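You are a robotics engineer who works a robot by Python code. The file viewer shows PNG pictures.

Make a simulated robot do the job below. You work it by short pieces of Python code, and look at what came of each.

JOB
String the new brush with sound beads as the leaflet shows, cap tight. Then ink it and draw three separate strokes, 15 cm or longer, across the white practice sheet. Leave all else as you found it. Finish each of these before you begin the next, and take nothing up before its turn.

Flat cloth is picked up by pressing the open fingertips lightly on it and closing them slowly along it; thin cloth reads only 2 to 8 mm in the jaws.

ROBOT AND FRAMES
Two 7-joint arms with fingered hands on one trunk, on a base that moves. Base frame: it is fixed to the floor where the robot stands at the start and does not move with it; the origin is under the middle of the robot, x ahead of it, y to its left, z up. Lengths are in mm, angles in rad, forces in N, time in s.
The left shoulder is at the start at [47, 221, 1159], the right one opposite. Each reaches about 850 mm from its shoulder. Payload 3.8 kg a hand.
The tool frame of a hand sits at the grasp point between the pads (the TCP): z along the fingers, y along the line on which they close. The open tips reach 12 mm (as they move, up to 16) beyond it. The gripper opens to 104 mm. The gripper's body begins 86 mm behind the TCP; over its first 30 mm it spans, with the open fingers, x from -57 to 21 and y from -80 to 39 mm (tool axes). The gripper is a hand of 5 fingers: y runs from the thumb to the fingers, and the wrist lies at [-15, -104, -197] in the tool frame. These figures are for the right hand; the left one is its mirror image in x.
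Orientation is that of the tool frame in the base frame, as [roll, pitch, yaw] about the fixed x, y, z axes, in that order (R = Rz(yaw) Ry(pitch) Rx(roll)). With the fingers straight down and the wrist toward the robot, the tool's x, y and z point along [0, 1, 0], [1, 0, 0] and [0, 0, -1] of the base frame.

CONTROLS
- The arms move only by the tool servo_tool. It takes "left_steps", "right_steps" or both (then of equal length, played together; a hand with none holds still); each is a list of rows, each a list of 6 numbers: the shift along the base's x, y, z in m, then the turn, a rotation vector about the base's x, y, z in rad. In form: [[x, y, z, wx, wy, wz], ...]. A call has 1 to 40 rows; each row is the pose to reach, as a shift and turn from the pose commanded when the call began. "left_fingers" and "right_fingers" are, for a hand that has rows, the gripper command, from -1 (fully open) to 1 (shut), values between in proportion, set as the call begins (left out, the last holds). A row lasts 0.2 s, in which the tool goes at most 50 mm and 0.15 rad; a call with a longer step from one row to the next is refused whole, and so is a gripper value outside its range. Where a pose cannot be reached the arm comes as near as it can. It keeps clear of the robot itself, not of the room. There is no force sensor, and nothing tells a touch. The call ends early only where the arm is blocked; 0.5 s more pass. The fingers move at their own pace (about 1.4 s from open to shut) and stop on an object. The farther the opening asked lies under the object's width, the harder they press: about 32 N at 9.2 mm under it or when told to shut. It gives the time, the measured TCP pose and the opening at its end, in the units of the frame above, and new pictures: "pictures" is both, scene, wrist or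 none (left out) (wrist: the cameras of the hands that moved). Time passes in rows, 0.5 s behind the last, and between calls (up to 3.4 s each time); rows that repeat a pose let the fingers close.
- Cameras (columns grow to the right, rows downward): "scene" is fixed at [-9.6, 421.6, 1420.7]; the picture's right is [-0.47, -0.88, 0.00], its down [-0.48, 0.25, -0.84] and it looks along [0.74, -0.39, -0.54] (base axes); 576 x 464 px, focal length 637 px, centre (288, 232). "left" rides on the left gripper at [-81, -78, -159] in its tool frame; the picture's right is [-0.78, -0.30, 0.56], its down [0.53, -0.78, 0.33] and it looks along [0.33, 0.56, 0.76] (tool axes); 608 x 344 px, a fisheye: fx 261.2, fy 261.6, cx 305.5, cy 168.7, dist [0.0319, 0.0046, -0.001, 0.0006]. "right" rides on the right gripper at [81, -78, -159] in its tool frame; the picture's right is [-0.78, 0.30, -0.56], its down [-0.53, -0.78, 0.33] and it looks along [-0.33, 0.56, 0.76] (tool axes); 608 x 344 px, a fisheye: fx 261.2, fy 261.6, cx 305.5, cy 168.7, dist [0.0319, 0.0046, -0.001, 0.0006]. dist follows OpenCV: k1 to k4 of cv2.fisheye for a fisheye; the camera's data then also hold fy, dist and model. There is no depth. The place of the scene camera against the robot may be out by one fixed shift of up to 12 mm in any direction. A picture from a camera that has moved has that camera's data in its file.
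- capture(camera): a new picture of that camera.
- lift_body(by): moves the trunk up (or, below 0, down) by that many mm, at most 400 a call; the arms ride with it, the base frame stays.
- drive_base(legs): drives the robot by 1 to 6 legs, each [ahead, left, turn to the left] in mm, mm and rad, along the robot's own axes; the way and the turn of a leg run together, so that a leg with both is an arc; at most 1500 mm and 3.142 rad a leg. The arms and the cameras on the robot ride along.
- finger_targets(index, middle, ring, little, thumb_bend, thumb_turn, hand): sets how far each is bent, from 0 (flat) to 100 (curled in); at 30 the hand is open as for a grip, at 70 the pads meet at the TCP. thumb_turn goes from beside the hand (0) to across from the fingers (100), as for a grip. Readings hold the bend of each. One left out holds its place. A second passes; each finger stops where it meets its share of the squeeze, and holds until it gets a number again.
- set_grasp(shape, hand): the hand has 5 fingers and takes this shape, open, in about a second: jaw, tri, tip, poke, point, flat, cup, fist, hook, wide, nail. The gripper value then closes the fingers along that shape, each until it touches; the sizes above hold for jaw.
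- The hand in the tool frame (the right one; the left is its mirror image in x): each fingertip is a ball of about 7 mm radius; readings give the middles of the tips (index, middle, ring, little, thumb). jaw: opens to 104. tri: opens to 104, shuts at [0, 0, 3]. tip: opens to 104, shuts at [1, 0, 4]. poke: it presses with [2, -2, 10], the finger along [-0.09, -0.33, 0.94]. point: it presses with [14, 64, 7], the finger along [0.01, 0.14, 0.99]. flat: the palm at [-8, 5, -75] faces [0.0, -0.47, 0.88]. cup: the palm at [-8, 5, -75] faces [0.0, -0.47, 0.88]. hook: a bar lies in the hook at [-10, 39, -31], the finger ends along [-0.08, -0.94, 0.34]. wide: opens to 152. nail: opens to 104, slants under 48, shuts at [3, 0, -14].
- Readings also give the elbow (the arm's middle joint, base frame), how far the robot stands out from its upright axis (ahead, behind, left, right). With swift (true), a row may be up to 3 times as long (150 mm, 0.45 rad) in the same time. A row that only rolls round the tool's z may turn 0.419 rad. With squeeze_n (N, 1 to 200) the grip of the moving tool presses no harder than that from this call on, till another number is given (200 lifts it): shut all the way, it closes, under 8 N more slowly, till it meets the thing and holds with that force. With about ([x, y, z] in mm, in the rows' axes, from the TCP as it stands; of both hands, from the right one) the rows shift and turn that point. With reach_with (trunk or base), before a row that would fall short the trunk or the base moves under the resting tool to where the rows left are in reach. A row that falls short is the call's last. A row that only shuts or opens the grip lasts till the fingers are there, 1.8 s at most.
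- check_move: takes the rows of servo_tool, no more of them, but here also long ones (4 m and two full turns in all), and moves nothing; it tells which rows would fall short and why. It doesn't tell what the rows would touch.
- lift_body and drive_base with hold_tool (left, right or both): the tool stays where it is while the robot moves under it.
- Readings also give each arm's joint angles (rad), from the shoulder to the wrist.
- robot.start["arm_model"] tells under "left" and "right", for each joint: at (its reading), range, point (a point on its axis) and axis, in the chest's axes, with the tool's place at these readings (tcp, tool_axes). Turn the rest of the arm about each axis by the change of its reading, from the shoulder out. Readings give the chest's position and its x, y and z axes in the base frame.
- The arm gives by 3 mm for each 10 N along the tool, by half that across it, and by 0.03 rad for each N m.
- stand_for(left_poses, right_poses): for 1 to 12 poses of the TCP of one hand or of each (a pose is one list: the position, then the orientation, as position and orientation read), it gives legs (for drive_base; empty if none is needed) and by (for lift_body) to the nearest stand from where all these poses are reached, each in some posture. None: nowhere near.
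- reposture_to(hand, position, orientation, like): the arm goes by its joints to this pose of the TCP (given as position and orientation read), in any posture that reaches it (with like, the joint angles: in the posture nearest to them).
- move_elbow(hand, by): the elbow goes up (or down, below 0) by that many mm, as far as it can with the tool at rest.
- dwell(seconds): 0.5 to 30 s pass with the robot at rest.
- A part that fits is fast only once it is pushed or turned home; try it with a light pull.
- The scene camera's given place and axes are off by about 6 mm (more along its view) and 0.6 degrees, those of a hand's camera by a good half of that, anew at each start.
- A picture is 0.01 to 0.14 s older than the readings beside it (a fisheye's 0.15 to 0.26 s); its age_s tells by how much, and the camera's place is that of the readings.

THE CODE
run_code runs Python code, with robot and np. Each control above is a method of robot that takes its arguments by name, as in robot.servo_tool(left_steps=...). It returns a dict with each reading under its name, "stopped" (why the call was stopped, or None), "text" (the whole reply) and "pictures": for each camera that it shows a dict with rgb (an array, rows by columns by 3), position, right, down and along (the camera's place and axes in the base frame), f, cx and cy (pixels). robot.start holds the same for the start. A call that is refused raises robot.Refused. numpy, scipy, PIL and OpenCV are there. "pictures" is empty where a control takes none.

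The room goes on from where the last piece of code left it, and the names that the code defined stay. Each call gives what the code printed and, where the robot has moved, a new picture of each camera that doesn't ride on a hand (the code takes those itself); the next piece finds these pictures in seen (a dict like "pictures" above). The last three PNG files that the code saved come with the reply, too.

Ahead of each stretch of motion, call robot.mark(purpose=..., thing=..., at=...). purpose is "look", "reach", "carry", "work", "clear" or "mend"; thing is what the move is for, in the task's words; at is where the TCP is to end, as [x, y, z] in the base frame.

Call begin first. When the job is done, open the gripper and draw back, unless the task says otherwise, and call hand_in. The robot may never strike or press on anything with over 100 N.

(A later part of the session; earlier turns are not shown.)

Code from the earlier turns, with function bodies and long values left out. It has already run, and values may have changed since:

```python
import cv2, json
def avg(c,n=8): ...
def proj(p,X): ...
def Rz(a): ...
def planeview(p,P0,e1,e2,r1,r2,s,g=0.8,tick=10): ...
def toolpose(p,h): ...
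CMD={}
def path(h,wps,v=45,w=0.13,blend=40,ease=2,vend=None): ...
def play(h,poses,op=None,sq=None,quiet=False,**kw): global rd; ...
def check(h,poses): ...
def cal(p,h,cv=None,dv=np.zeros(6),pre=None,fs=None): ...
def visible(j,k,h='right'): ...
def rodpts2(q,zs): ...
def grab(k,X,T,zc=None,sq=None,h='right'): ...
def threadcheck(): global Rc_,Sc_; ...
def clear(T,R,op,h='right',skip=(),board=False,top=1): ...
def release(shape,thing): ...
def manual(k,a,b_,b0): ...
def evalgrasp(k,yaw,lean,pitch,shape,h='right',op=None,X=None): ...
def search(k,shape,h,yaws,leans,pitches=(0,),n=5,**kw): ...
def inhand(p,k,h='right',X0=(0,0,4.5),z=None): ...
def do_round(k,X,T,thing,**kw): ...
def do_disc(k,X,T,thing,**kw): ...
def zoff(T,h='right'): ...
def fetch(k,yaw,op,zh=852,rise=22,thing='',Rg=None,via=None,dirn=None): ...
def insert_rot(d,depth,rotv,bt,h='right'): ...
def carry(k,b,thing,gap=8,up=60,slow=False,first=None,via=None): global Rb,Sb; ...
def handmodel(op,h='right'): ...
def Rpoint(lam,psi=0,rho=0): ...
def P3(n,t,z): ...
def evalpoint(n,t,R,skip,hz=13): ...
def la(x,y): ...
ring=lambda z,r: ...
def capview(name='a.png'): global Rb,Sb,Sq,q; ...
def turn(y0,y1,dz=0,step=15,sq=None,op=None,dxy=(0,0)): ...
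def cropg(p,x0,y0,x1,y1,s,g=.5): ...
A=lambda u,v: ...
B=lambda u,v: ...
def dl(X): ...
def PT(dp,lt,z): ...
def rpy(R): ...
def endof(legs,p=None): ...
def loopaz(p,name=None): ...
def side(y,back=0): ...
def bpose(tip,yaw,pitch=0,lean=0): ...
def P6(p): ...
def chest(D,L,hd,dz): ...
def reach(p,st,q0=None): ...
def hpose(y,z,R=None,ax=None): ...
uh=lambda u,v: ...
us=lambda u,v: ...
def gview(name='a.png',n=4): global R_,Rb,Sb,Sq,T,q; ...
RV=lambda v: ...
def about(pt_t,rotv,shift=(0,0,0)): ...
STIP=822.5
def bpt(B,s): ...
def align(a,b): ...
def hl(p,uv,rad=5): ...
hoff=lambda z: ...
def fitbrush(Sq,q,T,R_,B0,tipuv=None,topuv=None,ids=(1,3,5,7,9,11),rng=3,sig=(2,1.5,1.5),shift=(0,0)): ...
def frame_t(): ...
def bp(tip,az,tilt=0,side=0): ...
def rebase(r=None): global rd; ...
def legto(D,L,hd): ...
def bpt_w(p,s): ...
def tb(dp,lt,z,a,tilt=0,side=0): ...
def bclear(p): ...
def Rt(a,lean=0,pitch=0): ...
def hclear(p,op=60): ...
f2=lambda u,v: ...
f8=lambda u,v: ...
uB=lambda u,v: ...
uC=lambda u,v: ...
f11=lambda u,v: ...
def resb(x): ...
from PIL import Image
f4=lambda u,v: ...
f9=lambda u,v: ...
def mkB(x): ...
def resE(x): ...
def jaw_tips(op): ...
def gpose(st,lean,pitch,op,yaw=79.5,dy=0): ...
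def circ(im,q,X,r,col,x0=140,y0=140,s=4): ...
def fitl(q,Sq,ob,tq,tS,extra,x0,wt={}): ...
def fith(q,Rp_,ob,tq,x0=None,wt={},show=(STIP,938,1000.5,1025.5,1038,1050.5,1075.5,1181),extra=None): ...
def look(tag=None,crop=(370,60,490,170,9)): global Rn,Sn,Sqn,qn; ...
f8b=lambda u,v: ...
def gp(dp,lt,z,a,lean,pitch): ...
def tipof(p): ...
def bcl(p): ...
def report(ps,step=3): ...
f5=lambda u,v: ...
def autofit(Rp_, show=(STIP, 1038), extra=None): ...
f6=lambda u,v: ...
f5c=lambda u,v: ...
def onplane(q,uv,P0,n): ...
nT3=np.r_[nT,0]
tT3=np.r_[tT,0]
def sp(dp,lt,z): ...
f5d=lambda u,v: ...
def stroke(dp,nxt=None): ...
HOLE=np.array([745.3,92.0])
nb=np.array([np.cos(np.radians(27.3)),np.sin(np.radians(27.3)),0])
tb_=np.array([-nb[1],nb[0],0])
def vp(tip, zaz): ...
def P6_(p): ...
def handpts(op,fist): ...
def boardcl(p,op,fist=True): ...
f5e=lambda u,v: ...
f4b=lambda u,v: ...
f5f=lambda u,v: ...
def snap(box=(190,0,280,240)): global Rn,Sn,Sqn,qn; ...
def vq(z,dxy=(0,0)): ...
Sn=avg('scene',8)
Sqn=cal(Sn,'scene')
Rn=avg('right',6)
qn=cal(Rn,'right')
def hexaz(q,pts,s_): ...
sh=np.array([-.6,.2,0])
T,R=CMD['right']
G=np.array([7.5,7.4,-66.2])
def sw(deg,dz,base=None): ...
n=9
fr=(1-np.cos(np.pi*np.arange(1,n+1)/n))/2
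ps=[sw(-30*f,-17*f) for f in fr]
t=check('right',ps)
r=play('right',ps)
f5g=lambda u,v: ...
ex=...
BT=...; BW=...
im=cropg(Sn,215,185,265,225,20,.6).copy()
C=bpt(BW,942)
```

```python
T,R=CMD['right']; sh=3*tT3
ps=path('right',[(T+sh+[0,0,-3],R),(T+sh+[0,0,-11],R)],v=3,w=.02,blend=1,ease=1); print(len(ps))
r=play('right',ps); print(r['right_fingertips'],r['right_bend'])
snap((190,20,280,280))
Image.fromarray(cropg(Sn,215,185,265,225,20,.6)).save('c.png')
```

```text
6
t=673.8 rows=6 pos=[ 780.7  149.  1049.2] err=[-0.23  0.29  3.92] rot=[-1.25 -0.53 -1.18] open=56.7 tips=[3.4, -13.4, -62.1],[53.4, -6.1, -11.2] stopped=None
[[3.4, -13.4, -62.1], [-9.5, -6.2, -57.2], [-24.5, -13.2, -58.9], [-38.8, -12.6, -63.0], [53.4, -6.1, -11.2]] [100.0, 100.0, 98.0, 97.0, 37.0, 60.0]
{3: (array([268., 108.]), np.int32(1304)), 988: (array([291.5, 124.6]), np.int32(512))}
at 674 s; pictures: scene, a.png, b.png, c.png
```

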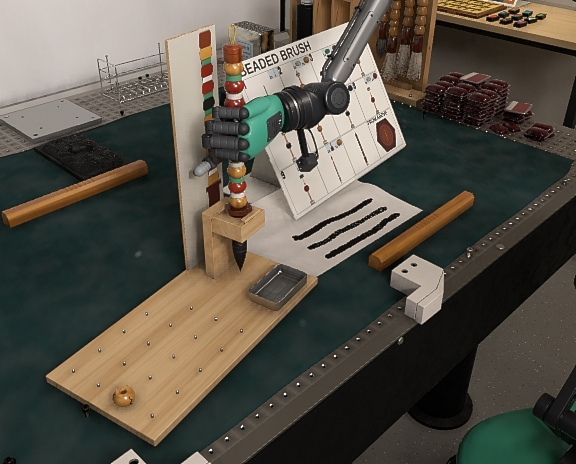

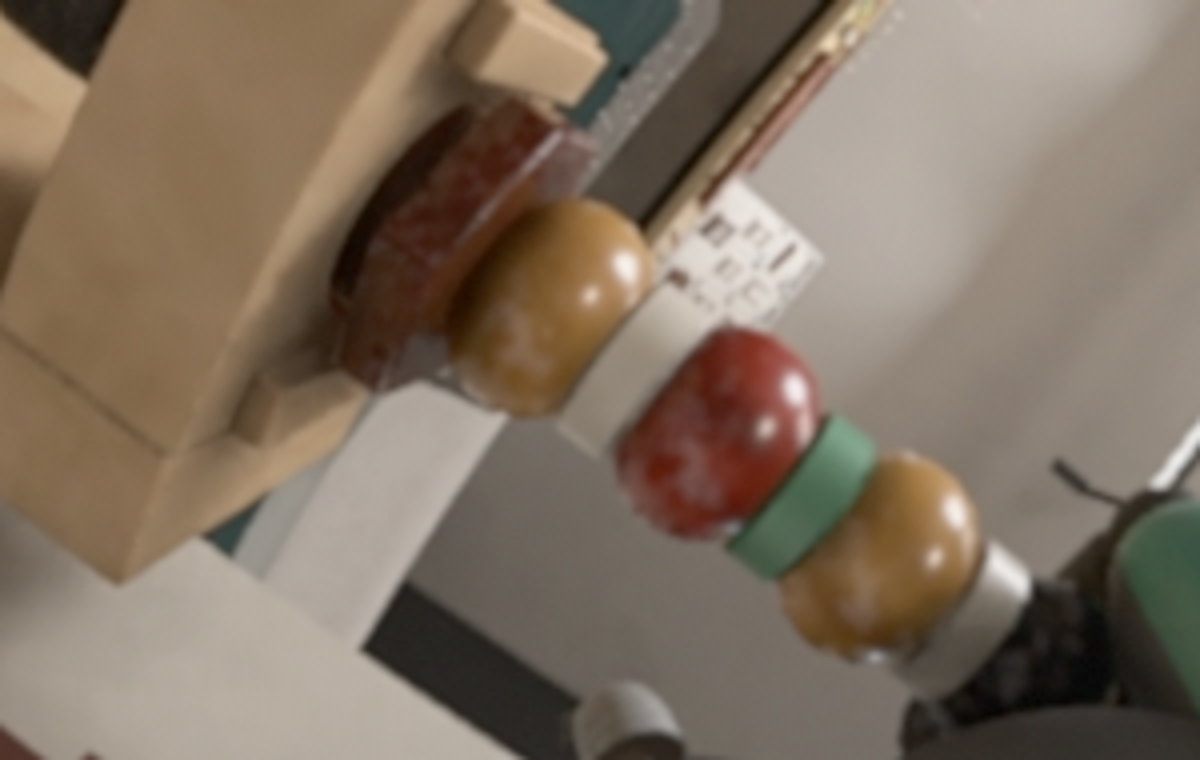

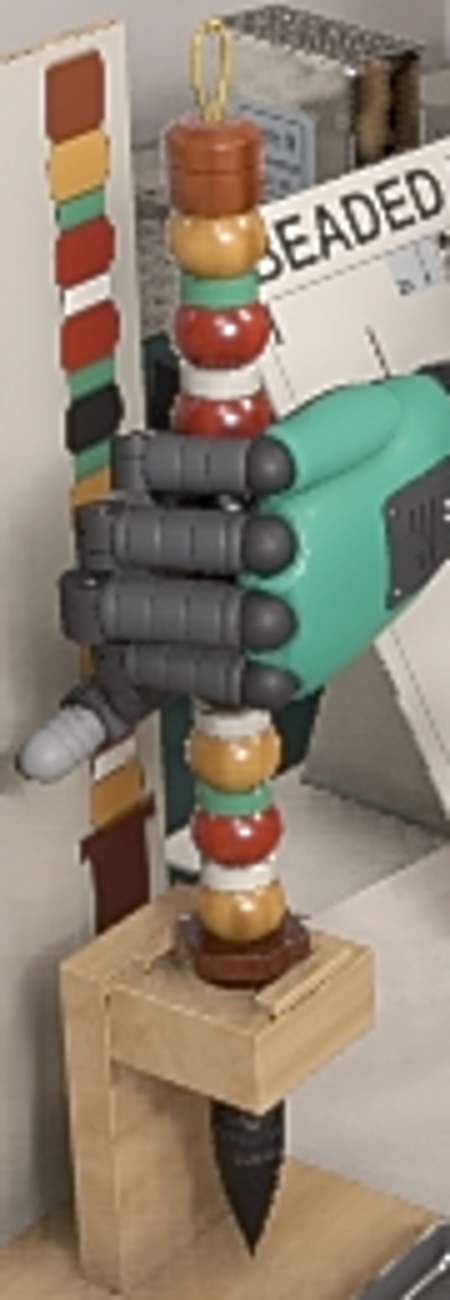

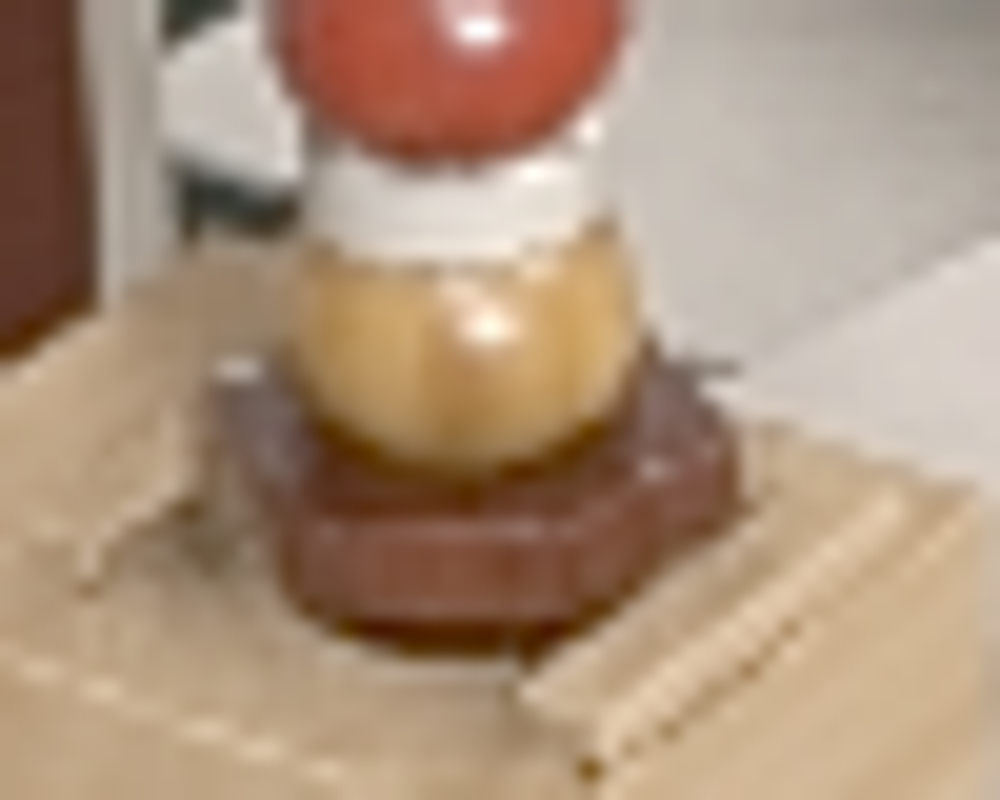

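```python
Sn=avg('scene',24); Sqn=cal(Sn,'scene'); Rn=avg('right',12); qn=cal(Rn,'right')
H3=np.r_[HOLE,0]
a=planeview(Sqn,H3+[0,0,946.5],-tb_,nb,(-40,40),(-40,40),9,g=.55,tick=10); b=planeview(Sqn,H3+[0,0,939],-tb_,nb,(-40,40),(-40,40),9,g=.55,tick=10)
Image.fromarray(np.hstack([a,b])).save('b.png')
im=cropg(Rn,130,0,260,120,9,.5).copy()
Tr,Rr=toolpose(Rn,'right'); Bw=(Tr+Rr@BT[0],Rr@BT[1]); print(dl(bpt(Bw,935)))
Image.fromarray(im).save('a.png')
```

```text
[ 254.03 -118.39  938.39]
at 674 s; pictures: b.png, a.png
```

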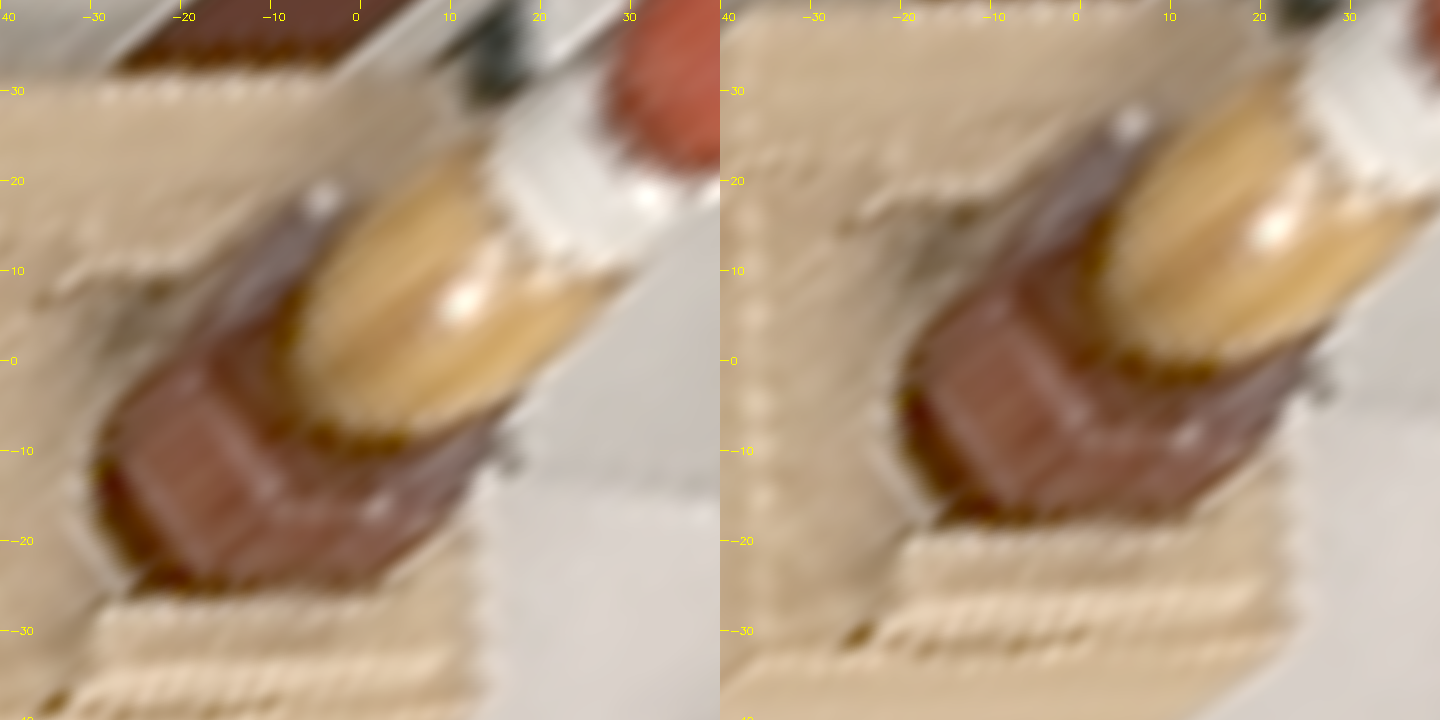

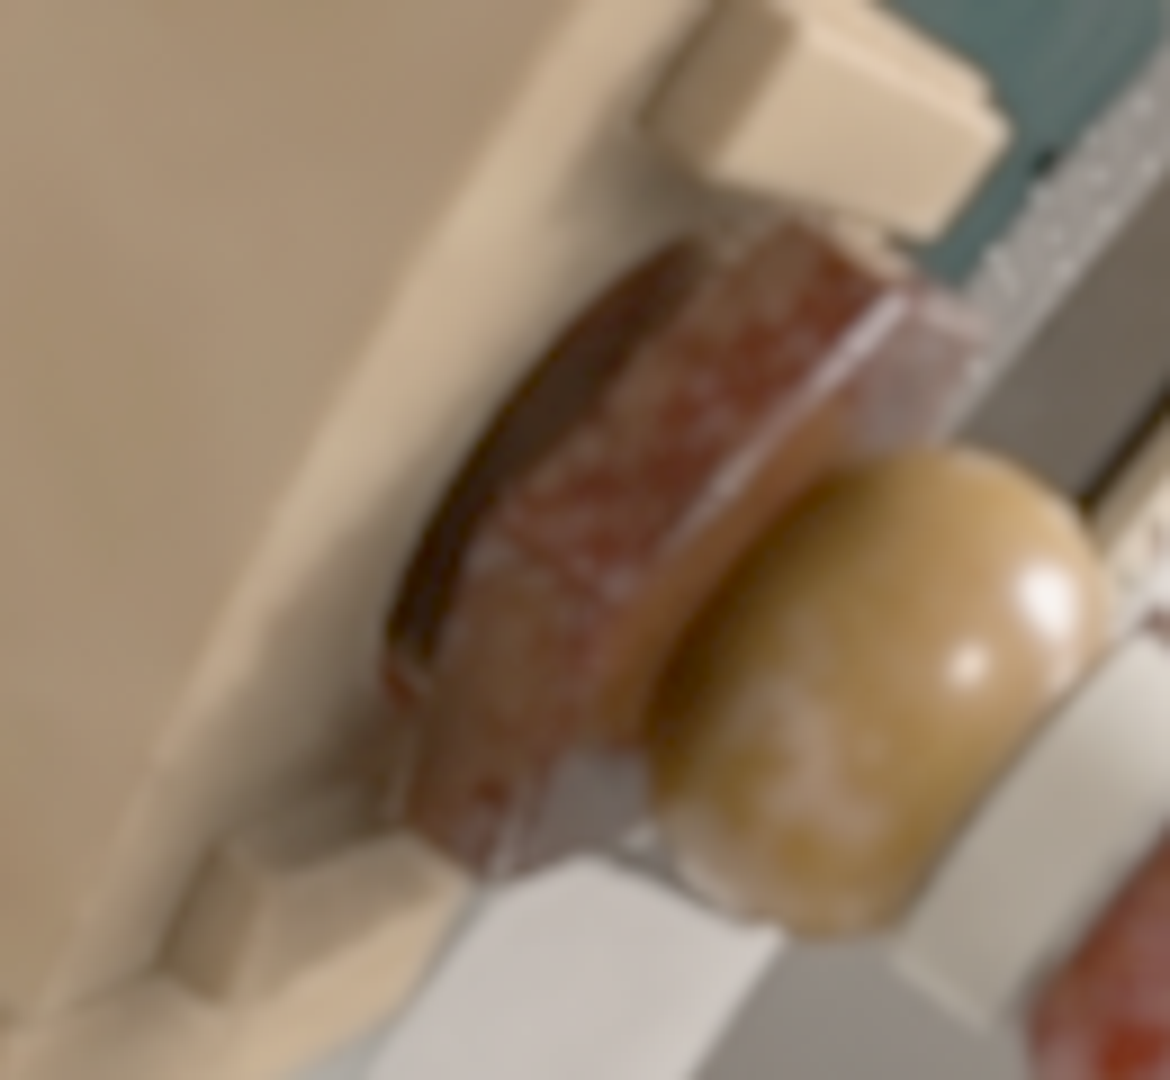

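```python
T,R=CMD['right']
r=play('right',[(T+[0,0,z],R) for z in(-2,-4,-5.5)]); print(r['right_fingertips'],r['right_bend'])
snap((190,20,280,280))
Image.fromarray(cropg(Sn,215,185,265,225,20,.6)).save('c.png')
```

```text
t=674.8 rows=3 pos=[ 779.2  150.8 1044.8] err=[-1.73  2.09  5.02] rot=[-6.4  -1.5  -2.22] open=56.5 tips=[3.4, -13.4, -62.1],[53.4, -6.1, -11.2] stopped=None
[[3.4, -13.4, -62.1], [-9.5, -6.2, -57.2], [-24.5, -13.2, -58.9], [-38.8, -12.6, -63.0], [53.4, -6.1, -11.2]] [100.0, 100.0, 98.0, 97.0, 37.0, 60.0]
{3: (array([267.9, 109.2]), np.int32(1240)), 988: (array([290.9, 126.3]), np.int32(511))}
at 675 s; pictures: scene, a.png, b.png, c.png
```

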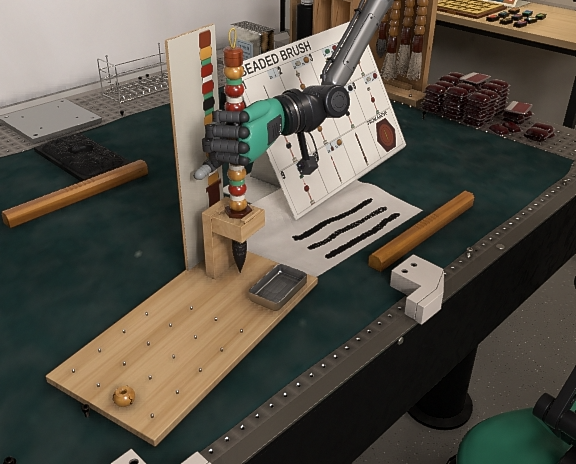

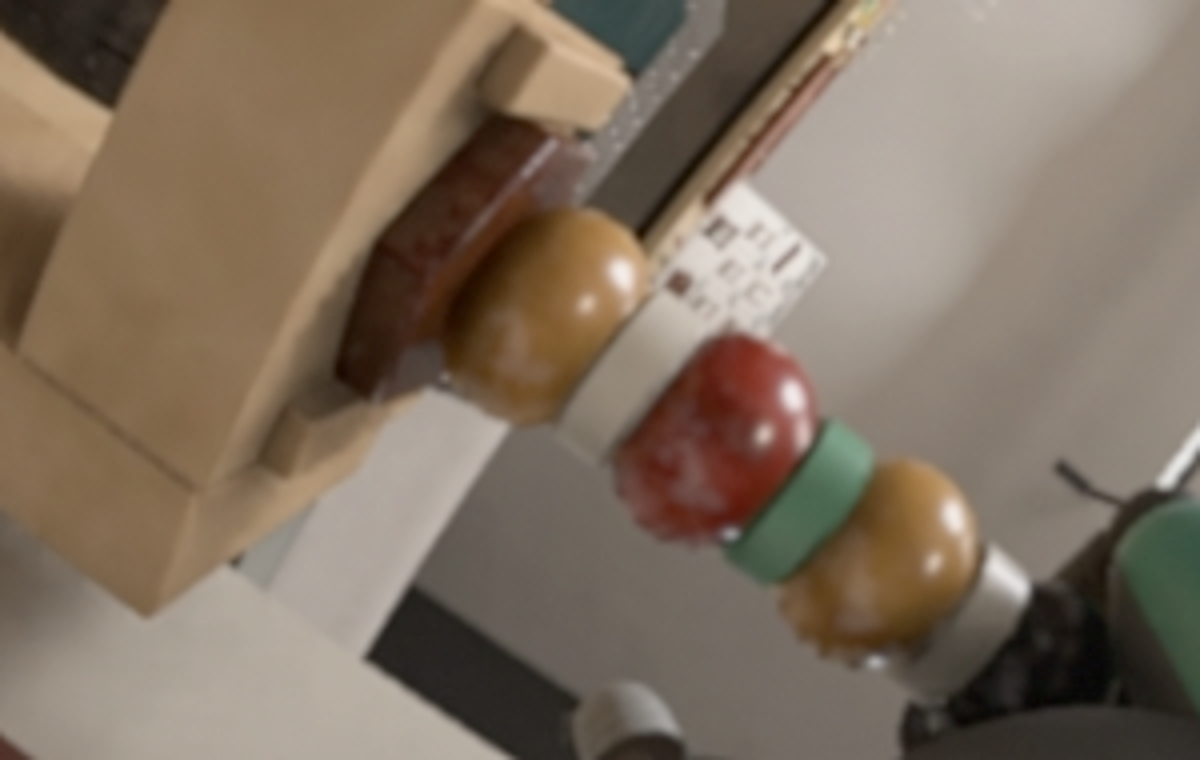

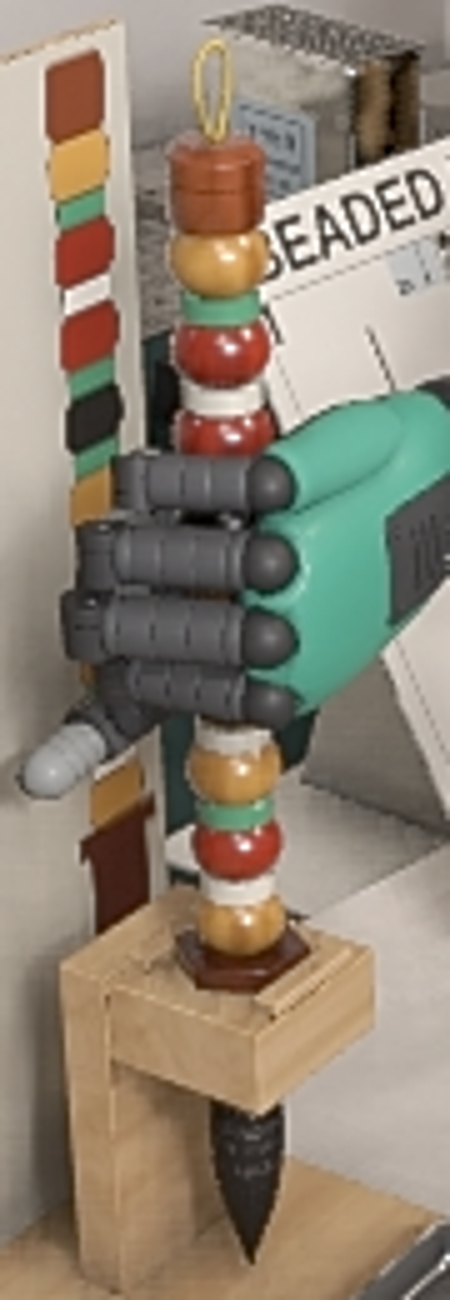

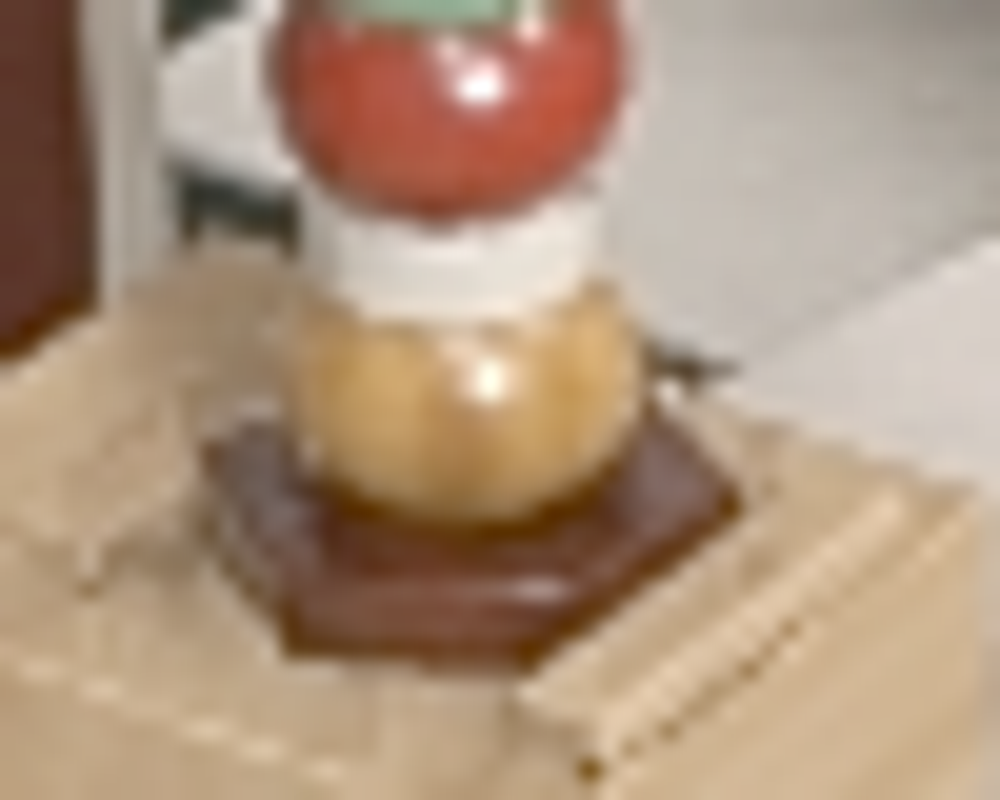

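```python
T,R=CMD['right']; back=-R[:,2].copy(); back[2]=0; back/=np.linalg.norm(back)
robot.mark(purpose='clear',thing='brush',at=(T+back*130).tolist())
r=robot.finger_targets(index=82,middle=82,ring=82,little=82,hand='right'); rd=r
print(r['clock'],r['right_position'],r['right_bend'],r['right_fingertips'])
snap((170,20,300,280))
```

```text
676.1 [780.5, 148.6, 1040.6] [89.0, 88.0, 85.0, 86.0, 37.0, 60.0] [[5.4, -16.4, -36.5], [-9.3, -11.3, -34.8], [-23.8, -13.9, -33.8], [-34.8, -13.0, -41.2], [53.4, -6.1, -11.2]]
{3: (array([276.2, 118.4]), np.int32(1178)), 988: (array([300.8, 133.8]), np.int32(296))}
at 676 s; pictures: scene, a.png, b.png
```

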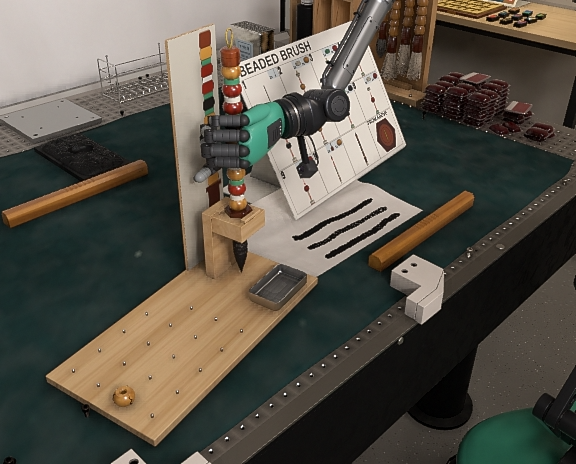

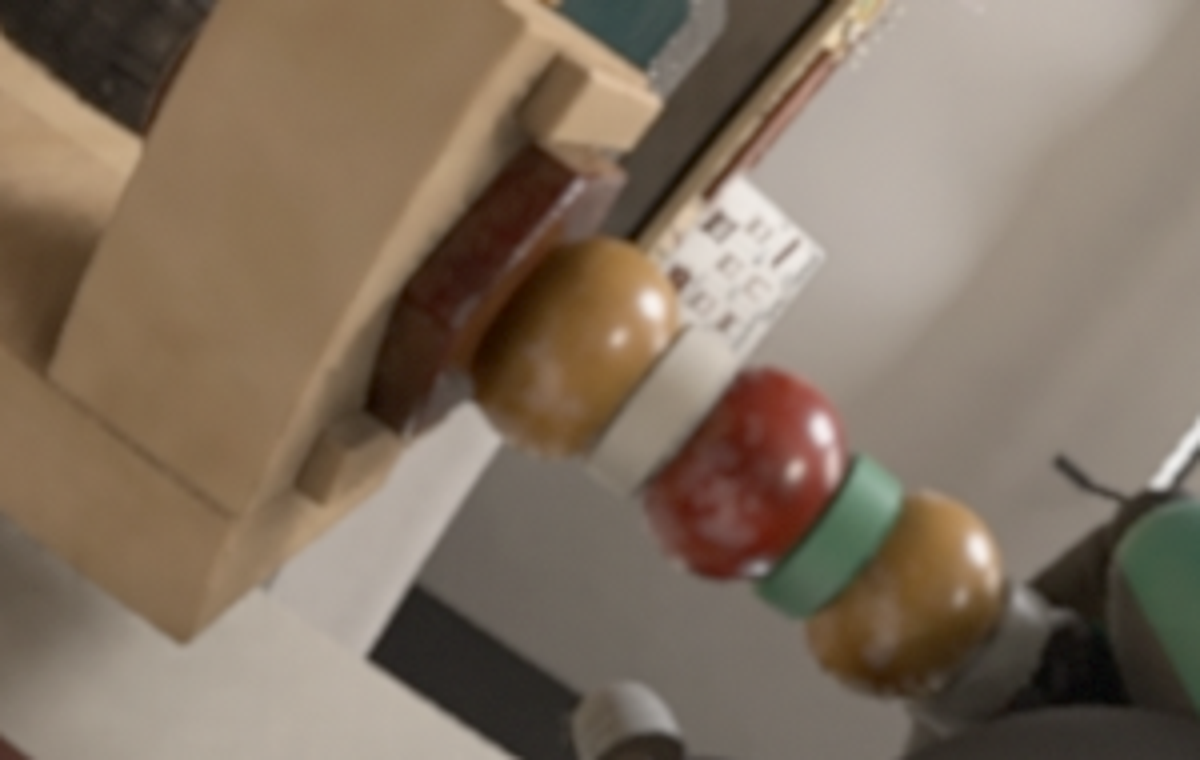

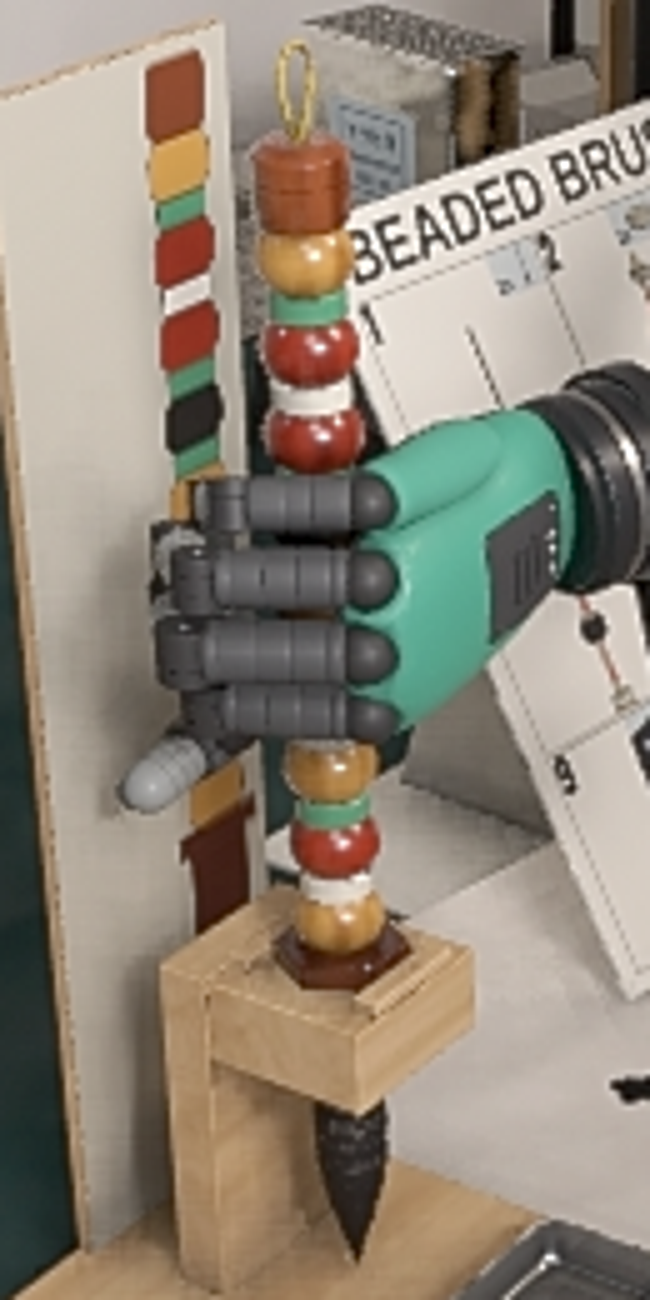

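```python
T,R=CMD['right']; side=R[:,1].copy(); side[2]=0
r=play('right',[(T+back*d+side*d*.15+[0,0,d*.2],R) for d in(4,9,13)]); print(r['right_fingertips'],r['right_bend'])
r=robot.finger_targets(index=38,middle=38,ring=38,little=38,thumb_bend=52,hand='right'); rd=r
print(r['clock'],r['right_position'],r['right_bend'],r['right_fingertips'])
Sn=avg('scene',3); Rn=avg('right',3)
Image.fromarray(cropg(Rn,0,0,608,344,2,.7)).save('a.png'); Image.fromarray(cropg(Sn,170,20,300,280,5,.8)).save('b.png')
```

```text
t=677.9 rows=3 pos=[ 772.6  137.9 1040.3] err=[-0.57 -0.19 -2.08] rot=[ 5.31 -1.62 -4.09] open=35.8 tips=[4.8, -14.4, -18.3],[55.0, -10.3, -9.1] stopped=None
[[4.8, -14.4, -18.3], [-9.1, -11.6, -20.2], [-24.7, -13.3, -24.8], [-36.6, -12.0, -32.2], [55.0, -10.3, -9.1]] [82.0, 82.0, 82.0, 82.0, 41.0, 64.0]
679.2 [772.5, 138.0, 1040.7] [47.0, 45.0, 47.0, 60.0, 55.0, 59.0] [[6.1, 38.5, 4.2], [-11.2, 39.2, 5.9], [-26.8, 37.4, 1.1], [-42.2, 25.0, -14.7], [59.3, -30.1, -12.0]]
at 679 s; pictures: scene, a.png, b.png
```

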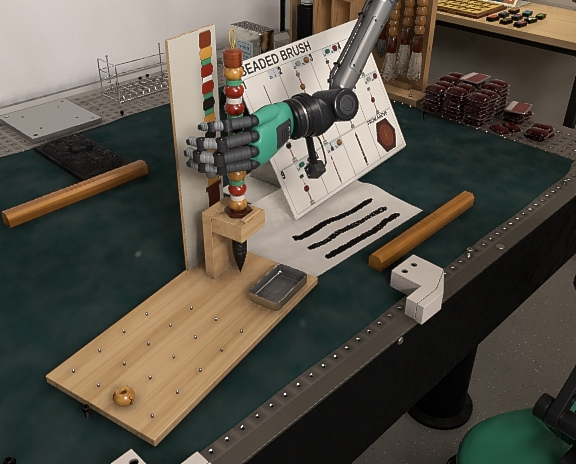

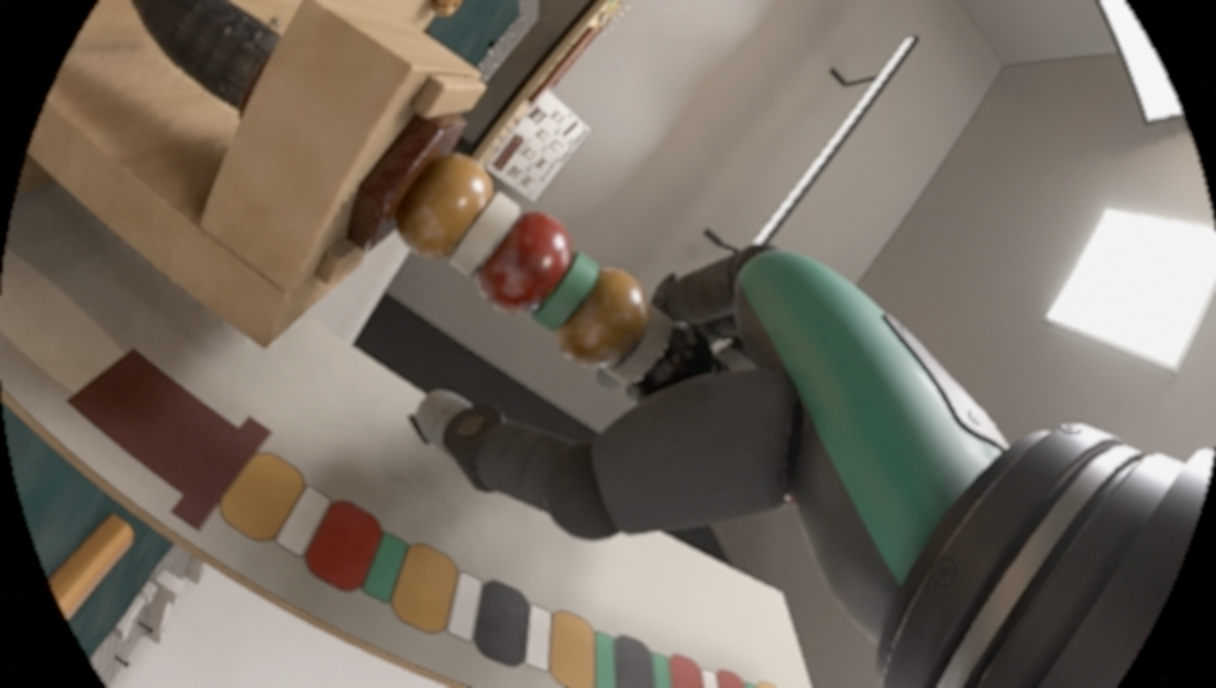

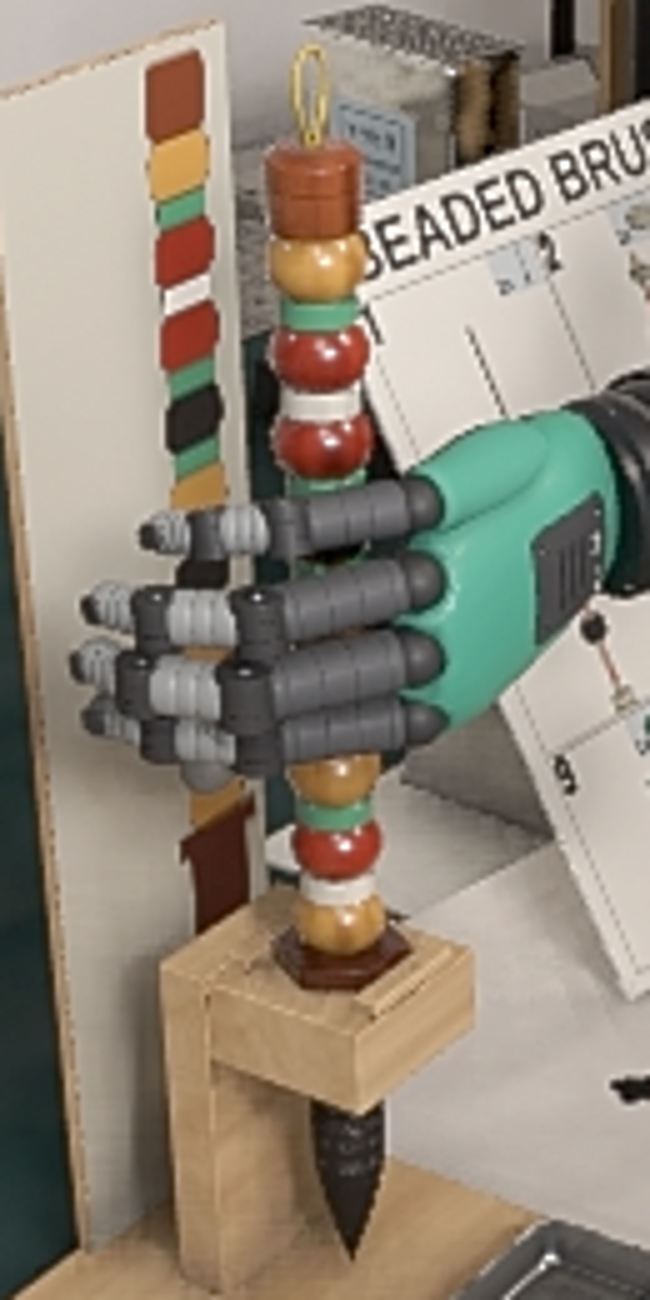

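```python
T,R=CMD['right']; print('brush in tool',R.T@(np.r_[HOLE,1060]-T),R.T@(np.r_[HOLE,985]-T))
Rf=Rz(np.radians(22))@R
wp=[(T+back*95+side*2+[0,0,6],R),(PT(205,-300,1095),Rf)]
ps=path('right',wp,v=22,w=.09,blend=25,ease=3); t=check('right',ps); print(len(ps),t)
for p in ps[::2]+[ps[-1]]: print(dl(p[0]).round(0),(p[1].T@(np.r_[HOLE,1060]-p[0])).round(0),hclear(p,90)[0],boardcl(p,70,False)[0])
assert t.startswith('every row')
robot.mark(purpose='clear',thing='brush',at=wp[-1][0].tolist())
r=play('right',ps); print(r['right_bend'],r['right_fingertips'])
Sn=avg('scene',10); Sqn=cal(Sn,'scene')
Image.fromarray(cropg(Sn,0,0,576,464,2,.8)).save('a.png'); Image.fromarray(cropg(Sn,170,15,300,280,5,.8)).save('b.png')
```

```text
brush in tool [-16.45   2.73 -54.16] [ 58.48   5.46 -52.38]
15 every row is in reach
right fingertips at the last pose, as now bent (base frame): [[711.0, -86.0, 1087.0], [710.0, -84.0, 1104.0], [710.0, -88.0, 1120.0], [722.0, -104.0, 1136.0], [779.0, -110.0, 1037.0]]
[ 290.  -88. 1043.] [-16.   3. -49.] (139, 'easel', 'cam') 0
[ 272. -107. 1044.] [-15.   2. -23.] (152, 'easel', 'cam') 21
[ 242. -136. 1047.] [-14.   1.  19.] (178, 'easel', 'cam') 56
[ 224. -172. 1055.] [-7. 10. 58.] (190, 'easel', 'thumb') 81
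[ 218. -211. 1067.] [ 4. 22. 95.] (184, 'easel', 'thumb') 103
[ 212. -251. 1080.] [ 15.  27. 134.] (185, 'easel', 'thumb') 131
[ 207. -285. 1090.] [ 25.  25. 170.] (186, 'easel', 'cam') 158
[ 205. -300. 1095.] [ 30.  22. 185.] (186, 'easel', 'cam') 170
[ 205. -300. 1095.] [ 30.  22. 185.] (186, 'easel', 'cam') 170
t=682.7 rows=15 pos=[ 748.2  -94.8 1093.9] err=[-0.19 -1.08 -1.1 ] rot=[ 1.85  0.65 -4.13] open=81.8 tips=[5.8, 49.5, 4.1],[60.6, -30.5, -11.6] stopped=None
[38.0, 38.0, 38.0, 41.0, 51.0, 59.0] [[5.8, 49.5, 4.1], [-11.6, 47.8, 4.5], [-27.7, 48.5, 0.9], [-44.1, 45.8, -13.7], [60.6, -30.5, -11.6]]
at 683 s; pictures: scene, a.png, b.png
```

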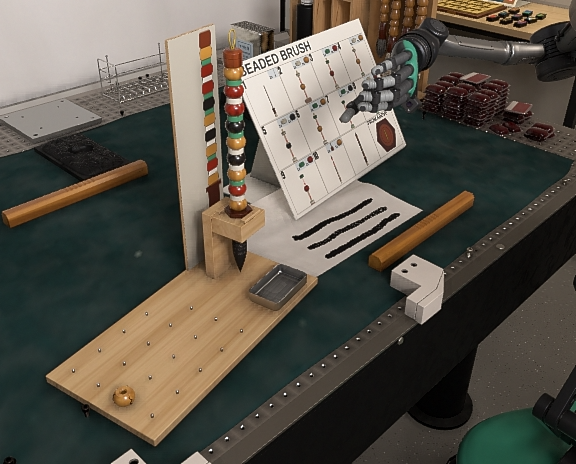

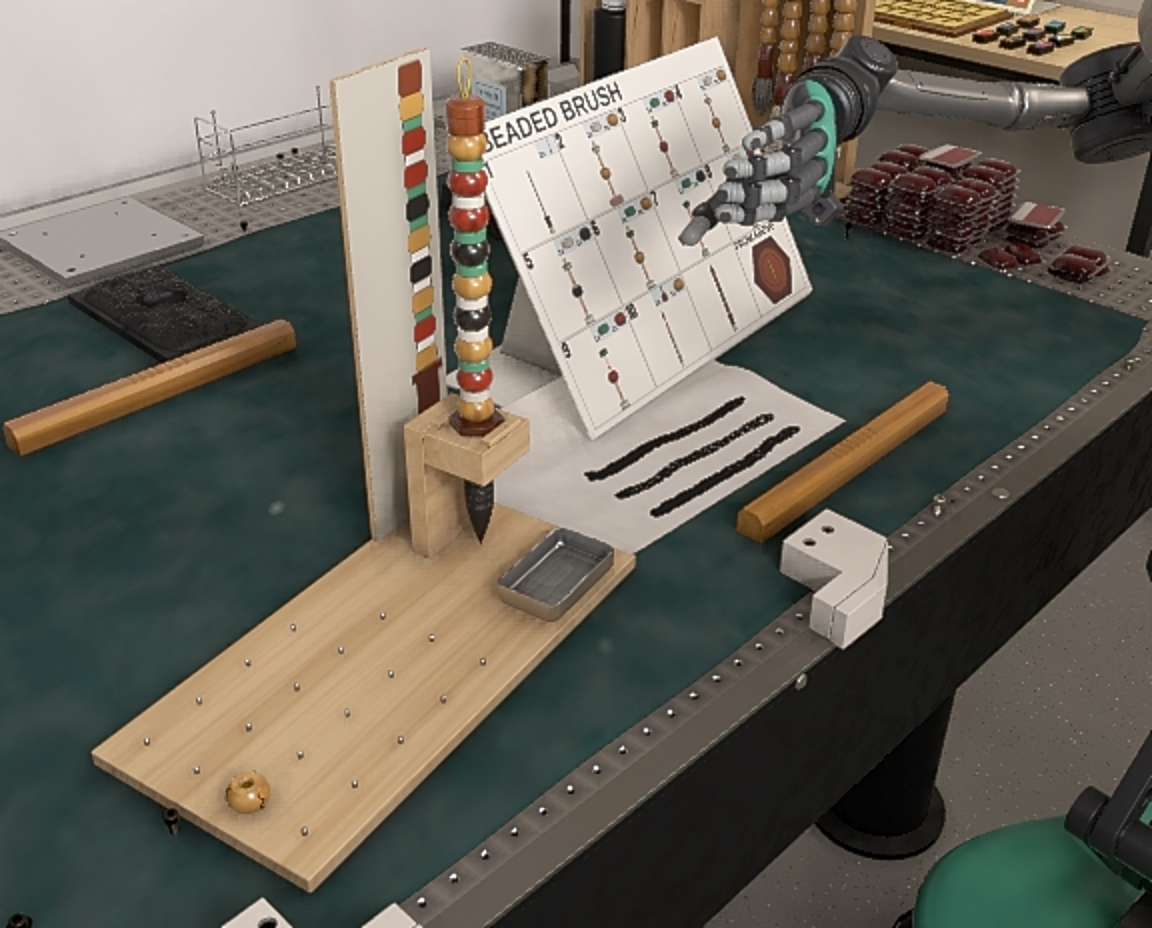

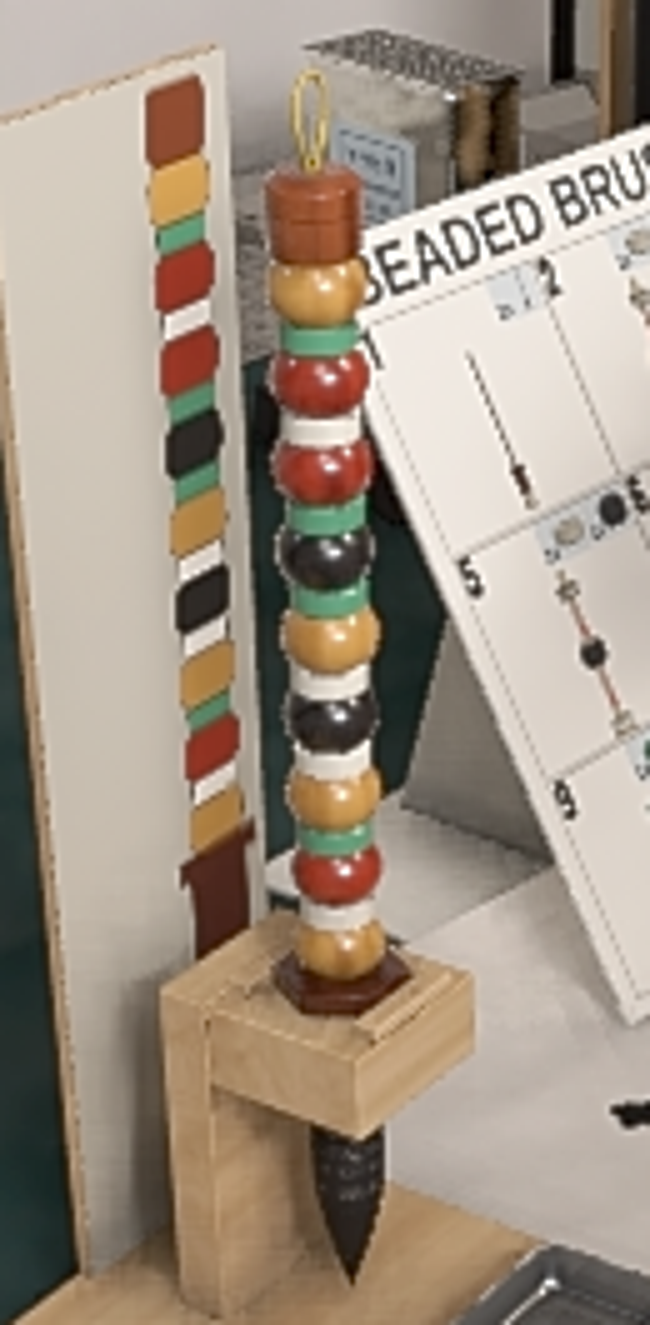

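```python
names=[k for k in('Sr','Sref2','SG0','SA','SB') if k in globals()]
tiles=[]
for k in names+['Sn']:
    im=np.ascontiguousarray(cropg(globals()[k],215,22,255,110,6,.8)); cv2.putText(im,k,(4,16),0,.55,(255,255,0),2); tiles.append(im)
Image.fromarray(np.hstack(tiles)).save('a.png')
S0=robot.start['pictures']['scene']['rgb'].astype(float); S1=Sn['rgb'].astype(float)
g=np.median(S0.reshape(-1,3),0)/np.median(S1.reshape(-1,3),0)
d=np.abs(cv2.GaussianBlur(S0,(0,0),1)-cv2.GaussianBlur(S1*g,(0,0),1)).max(2)
Image.fromarray(np.hstack([S0.astype(np.uint8),np.repeat(np.clip(d*5,0,255).astype(np.uint8)[...,None],3,2)])).save('b.png')
# stroke lengths
pv=planeview(Sqn,PT(0,0,802),-tT3,nT3,(240,515),(190,312),2,g=1,tick=1000).mean(2)
n,l,st,c=cv2.connectedComponentsWithStats((pv<80).astype(np.uint8)); print([(st[i,2]/2,st[i,3]/2,st[i,4]/4) for i in range(1,n)])
```

```text
[(np.float64(215.5), np.float64(23.0), np.float64(2588.75)), (np.float64(211.5), np.float64(17.0), np.float64(2167.0)), (np.float64(208.5), np.float64(20.0), np.float64(2570.5))]
at 683 s; pictures: a.png, b.png
```

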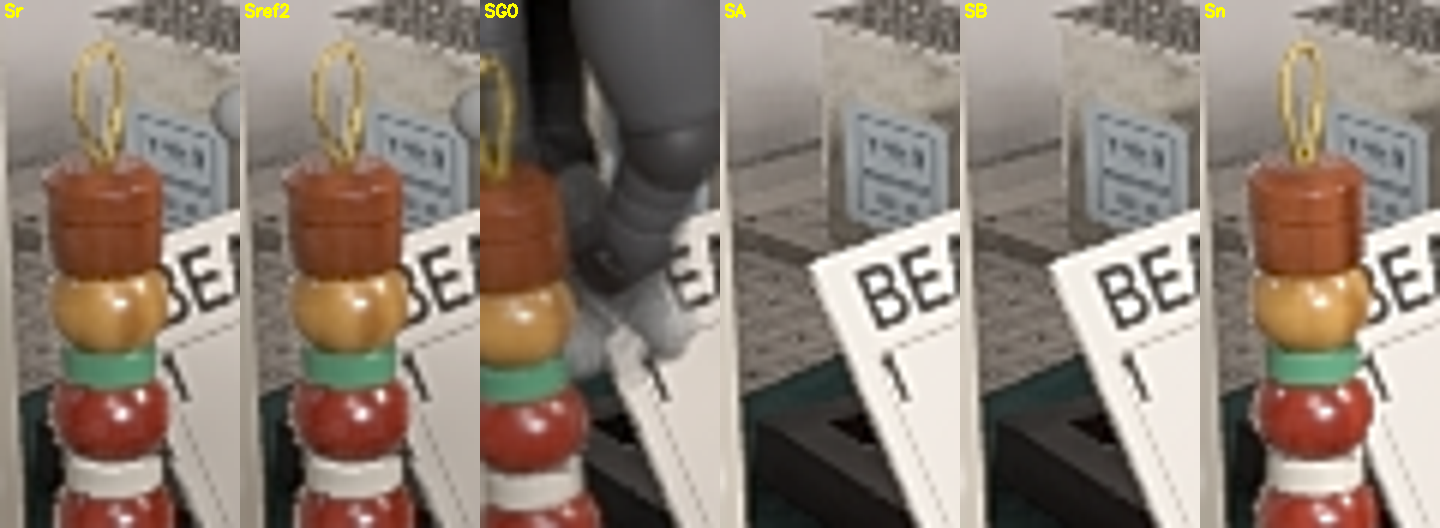

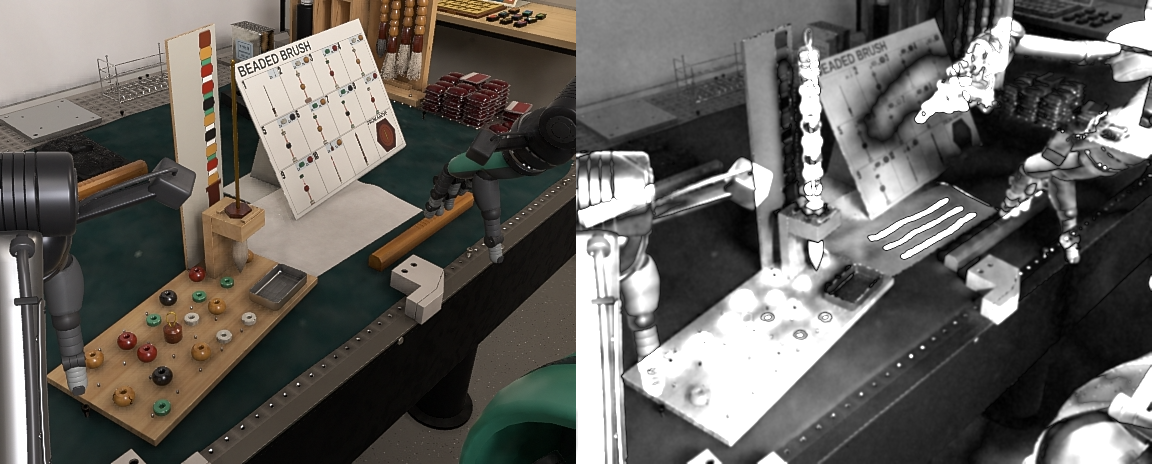

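Request:
hand_in()

```text
Handed in.
```

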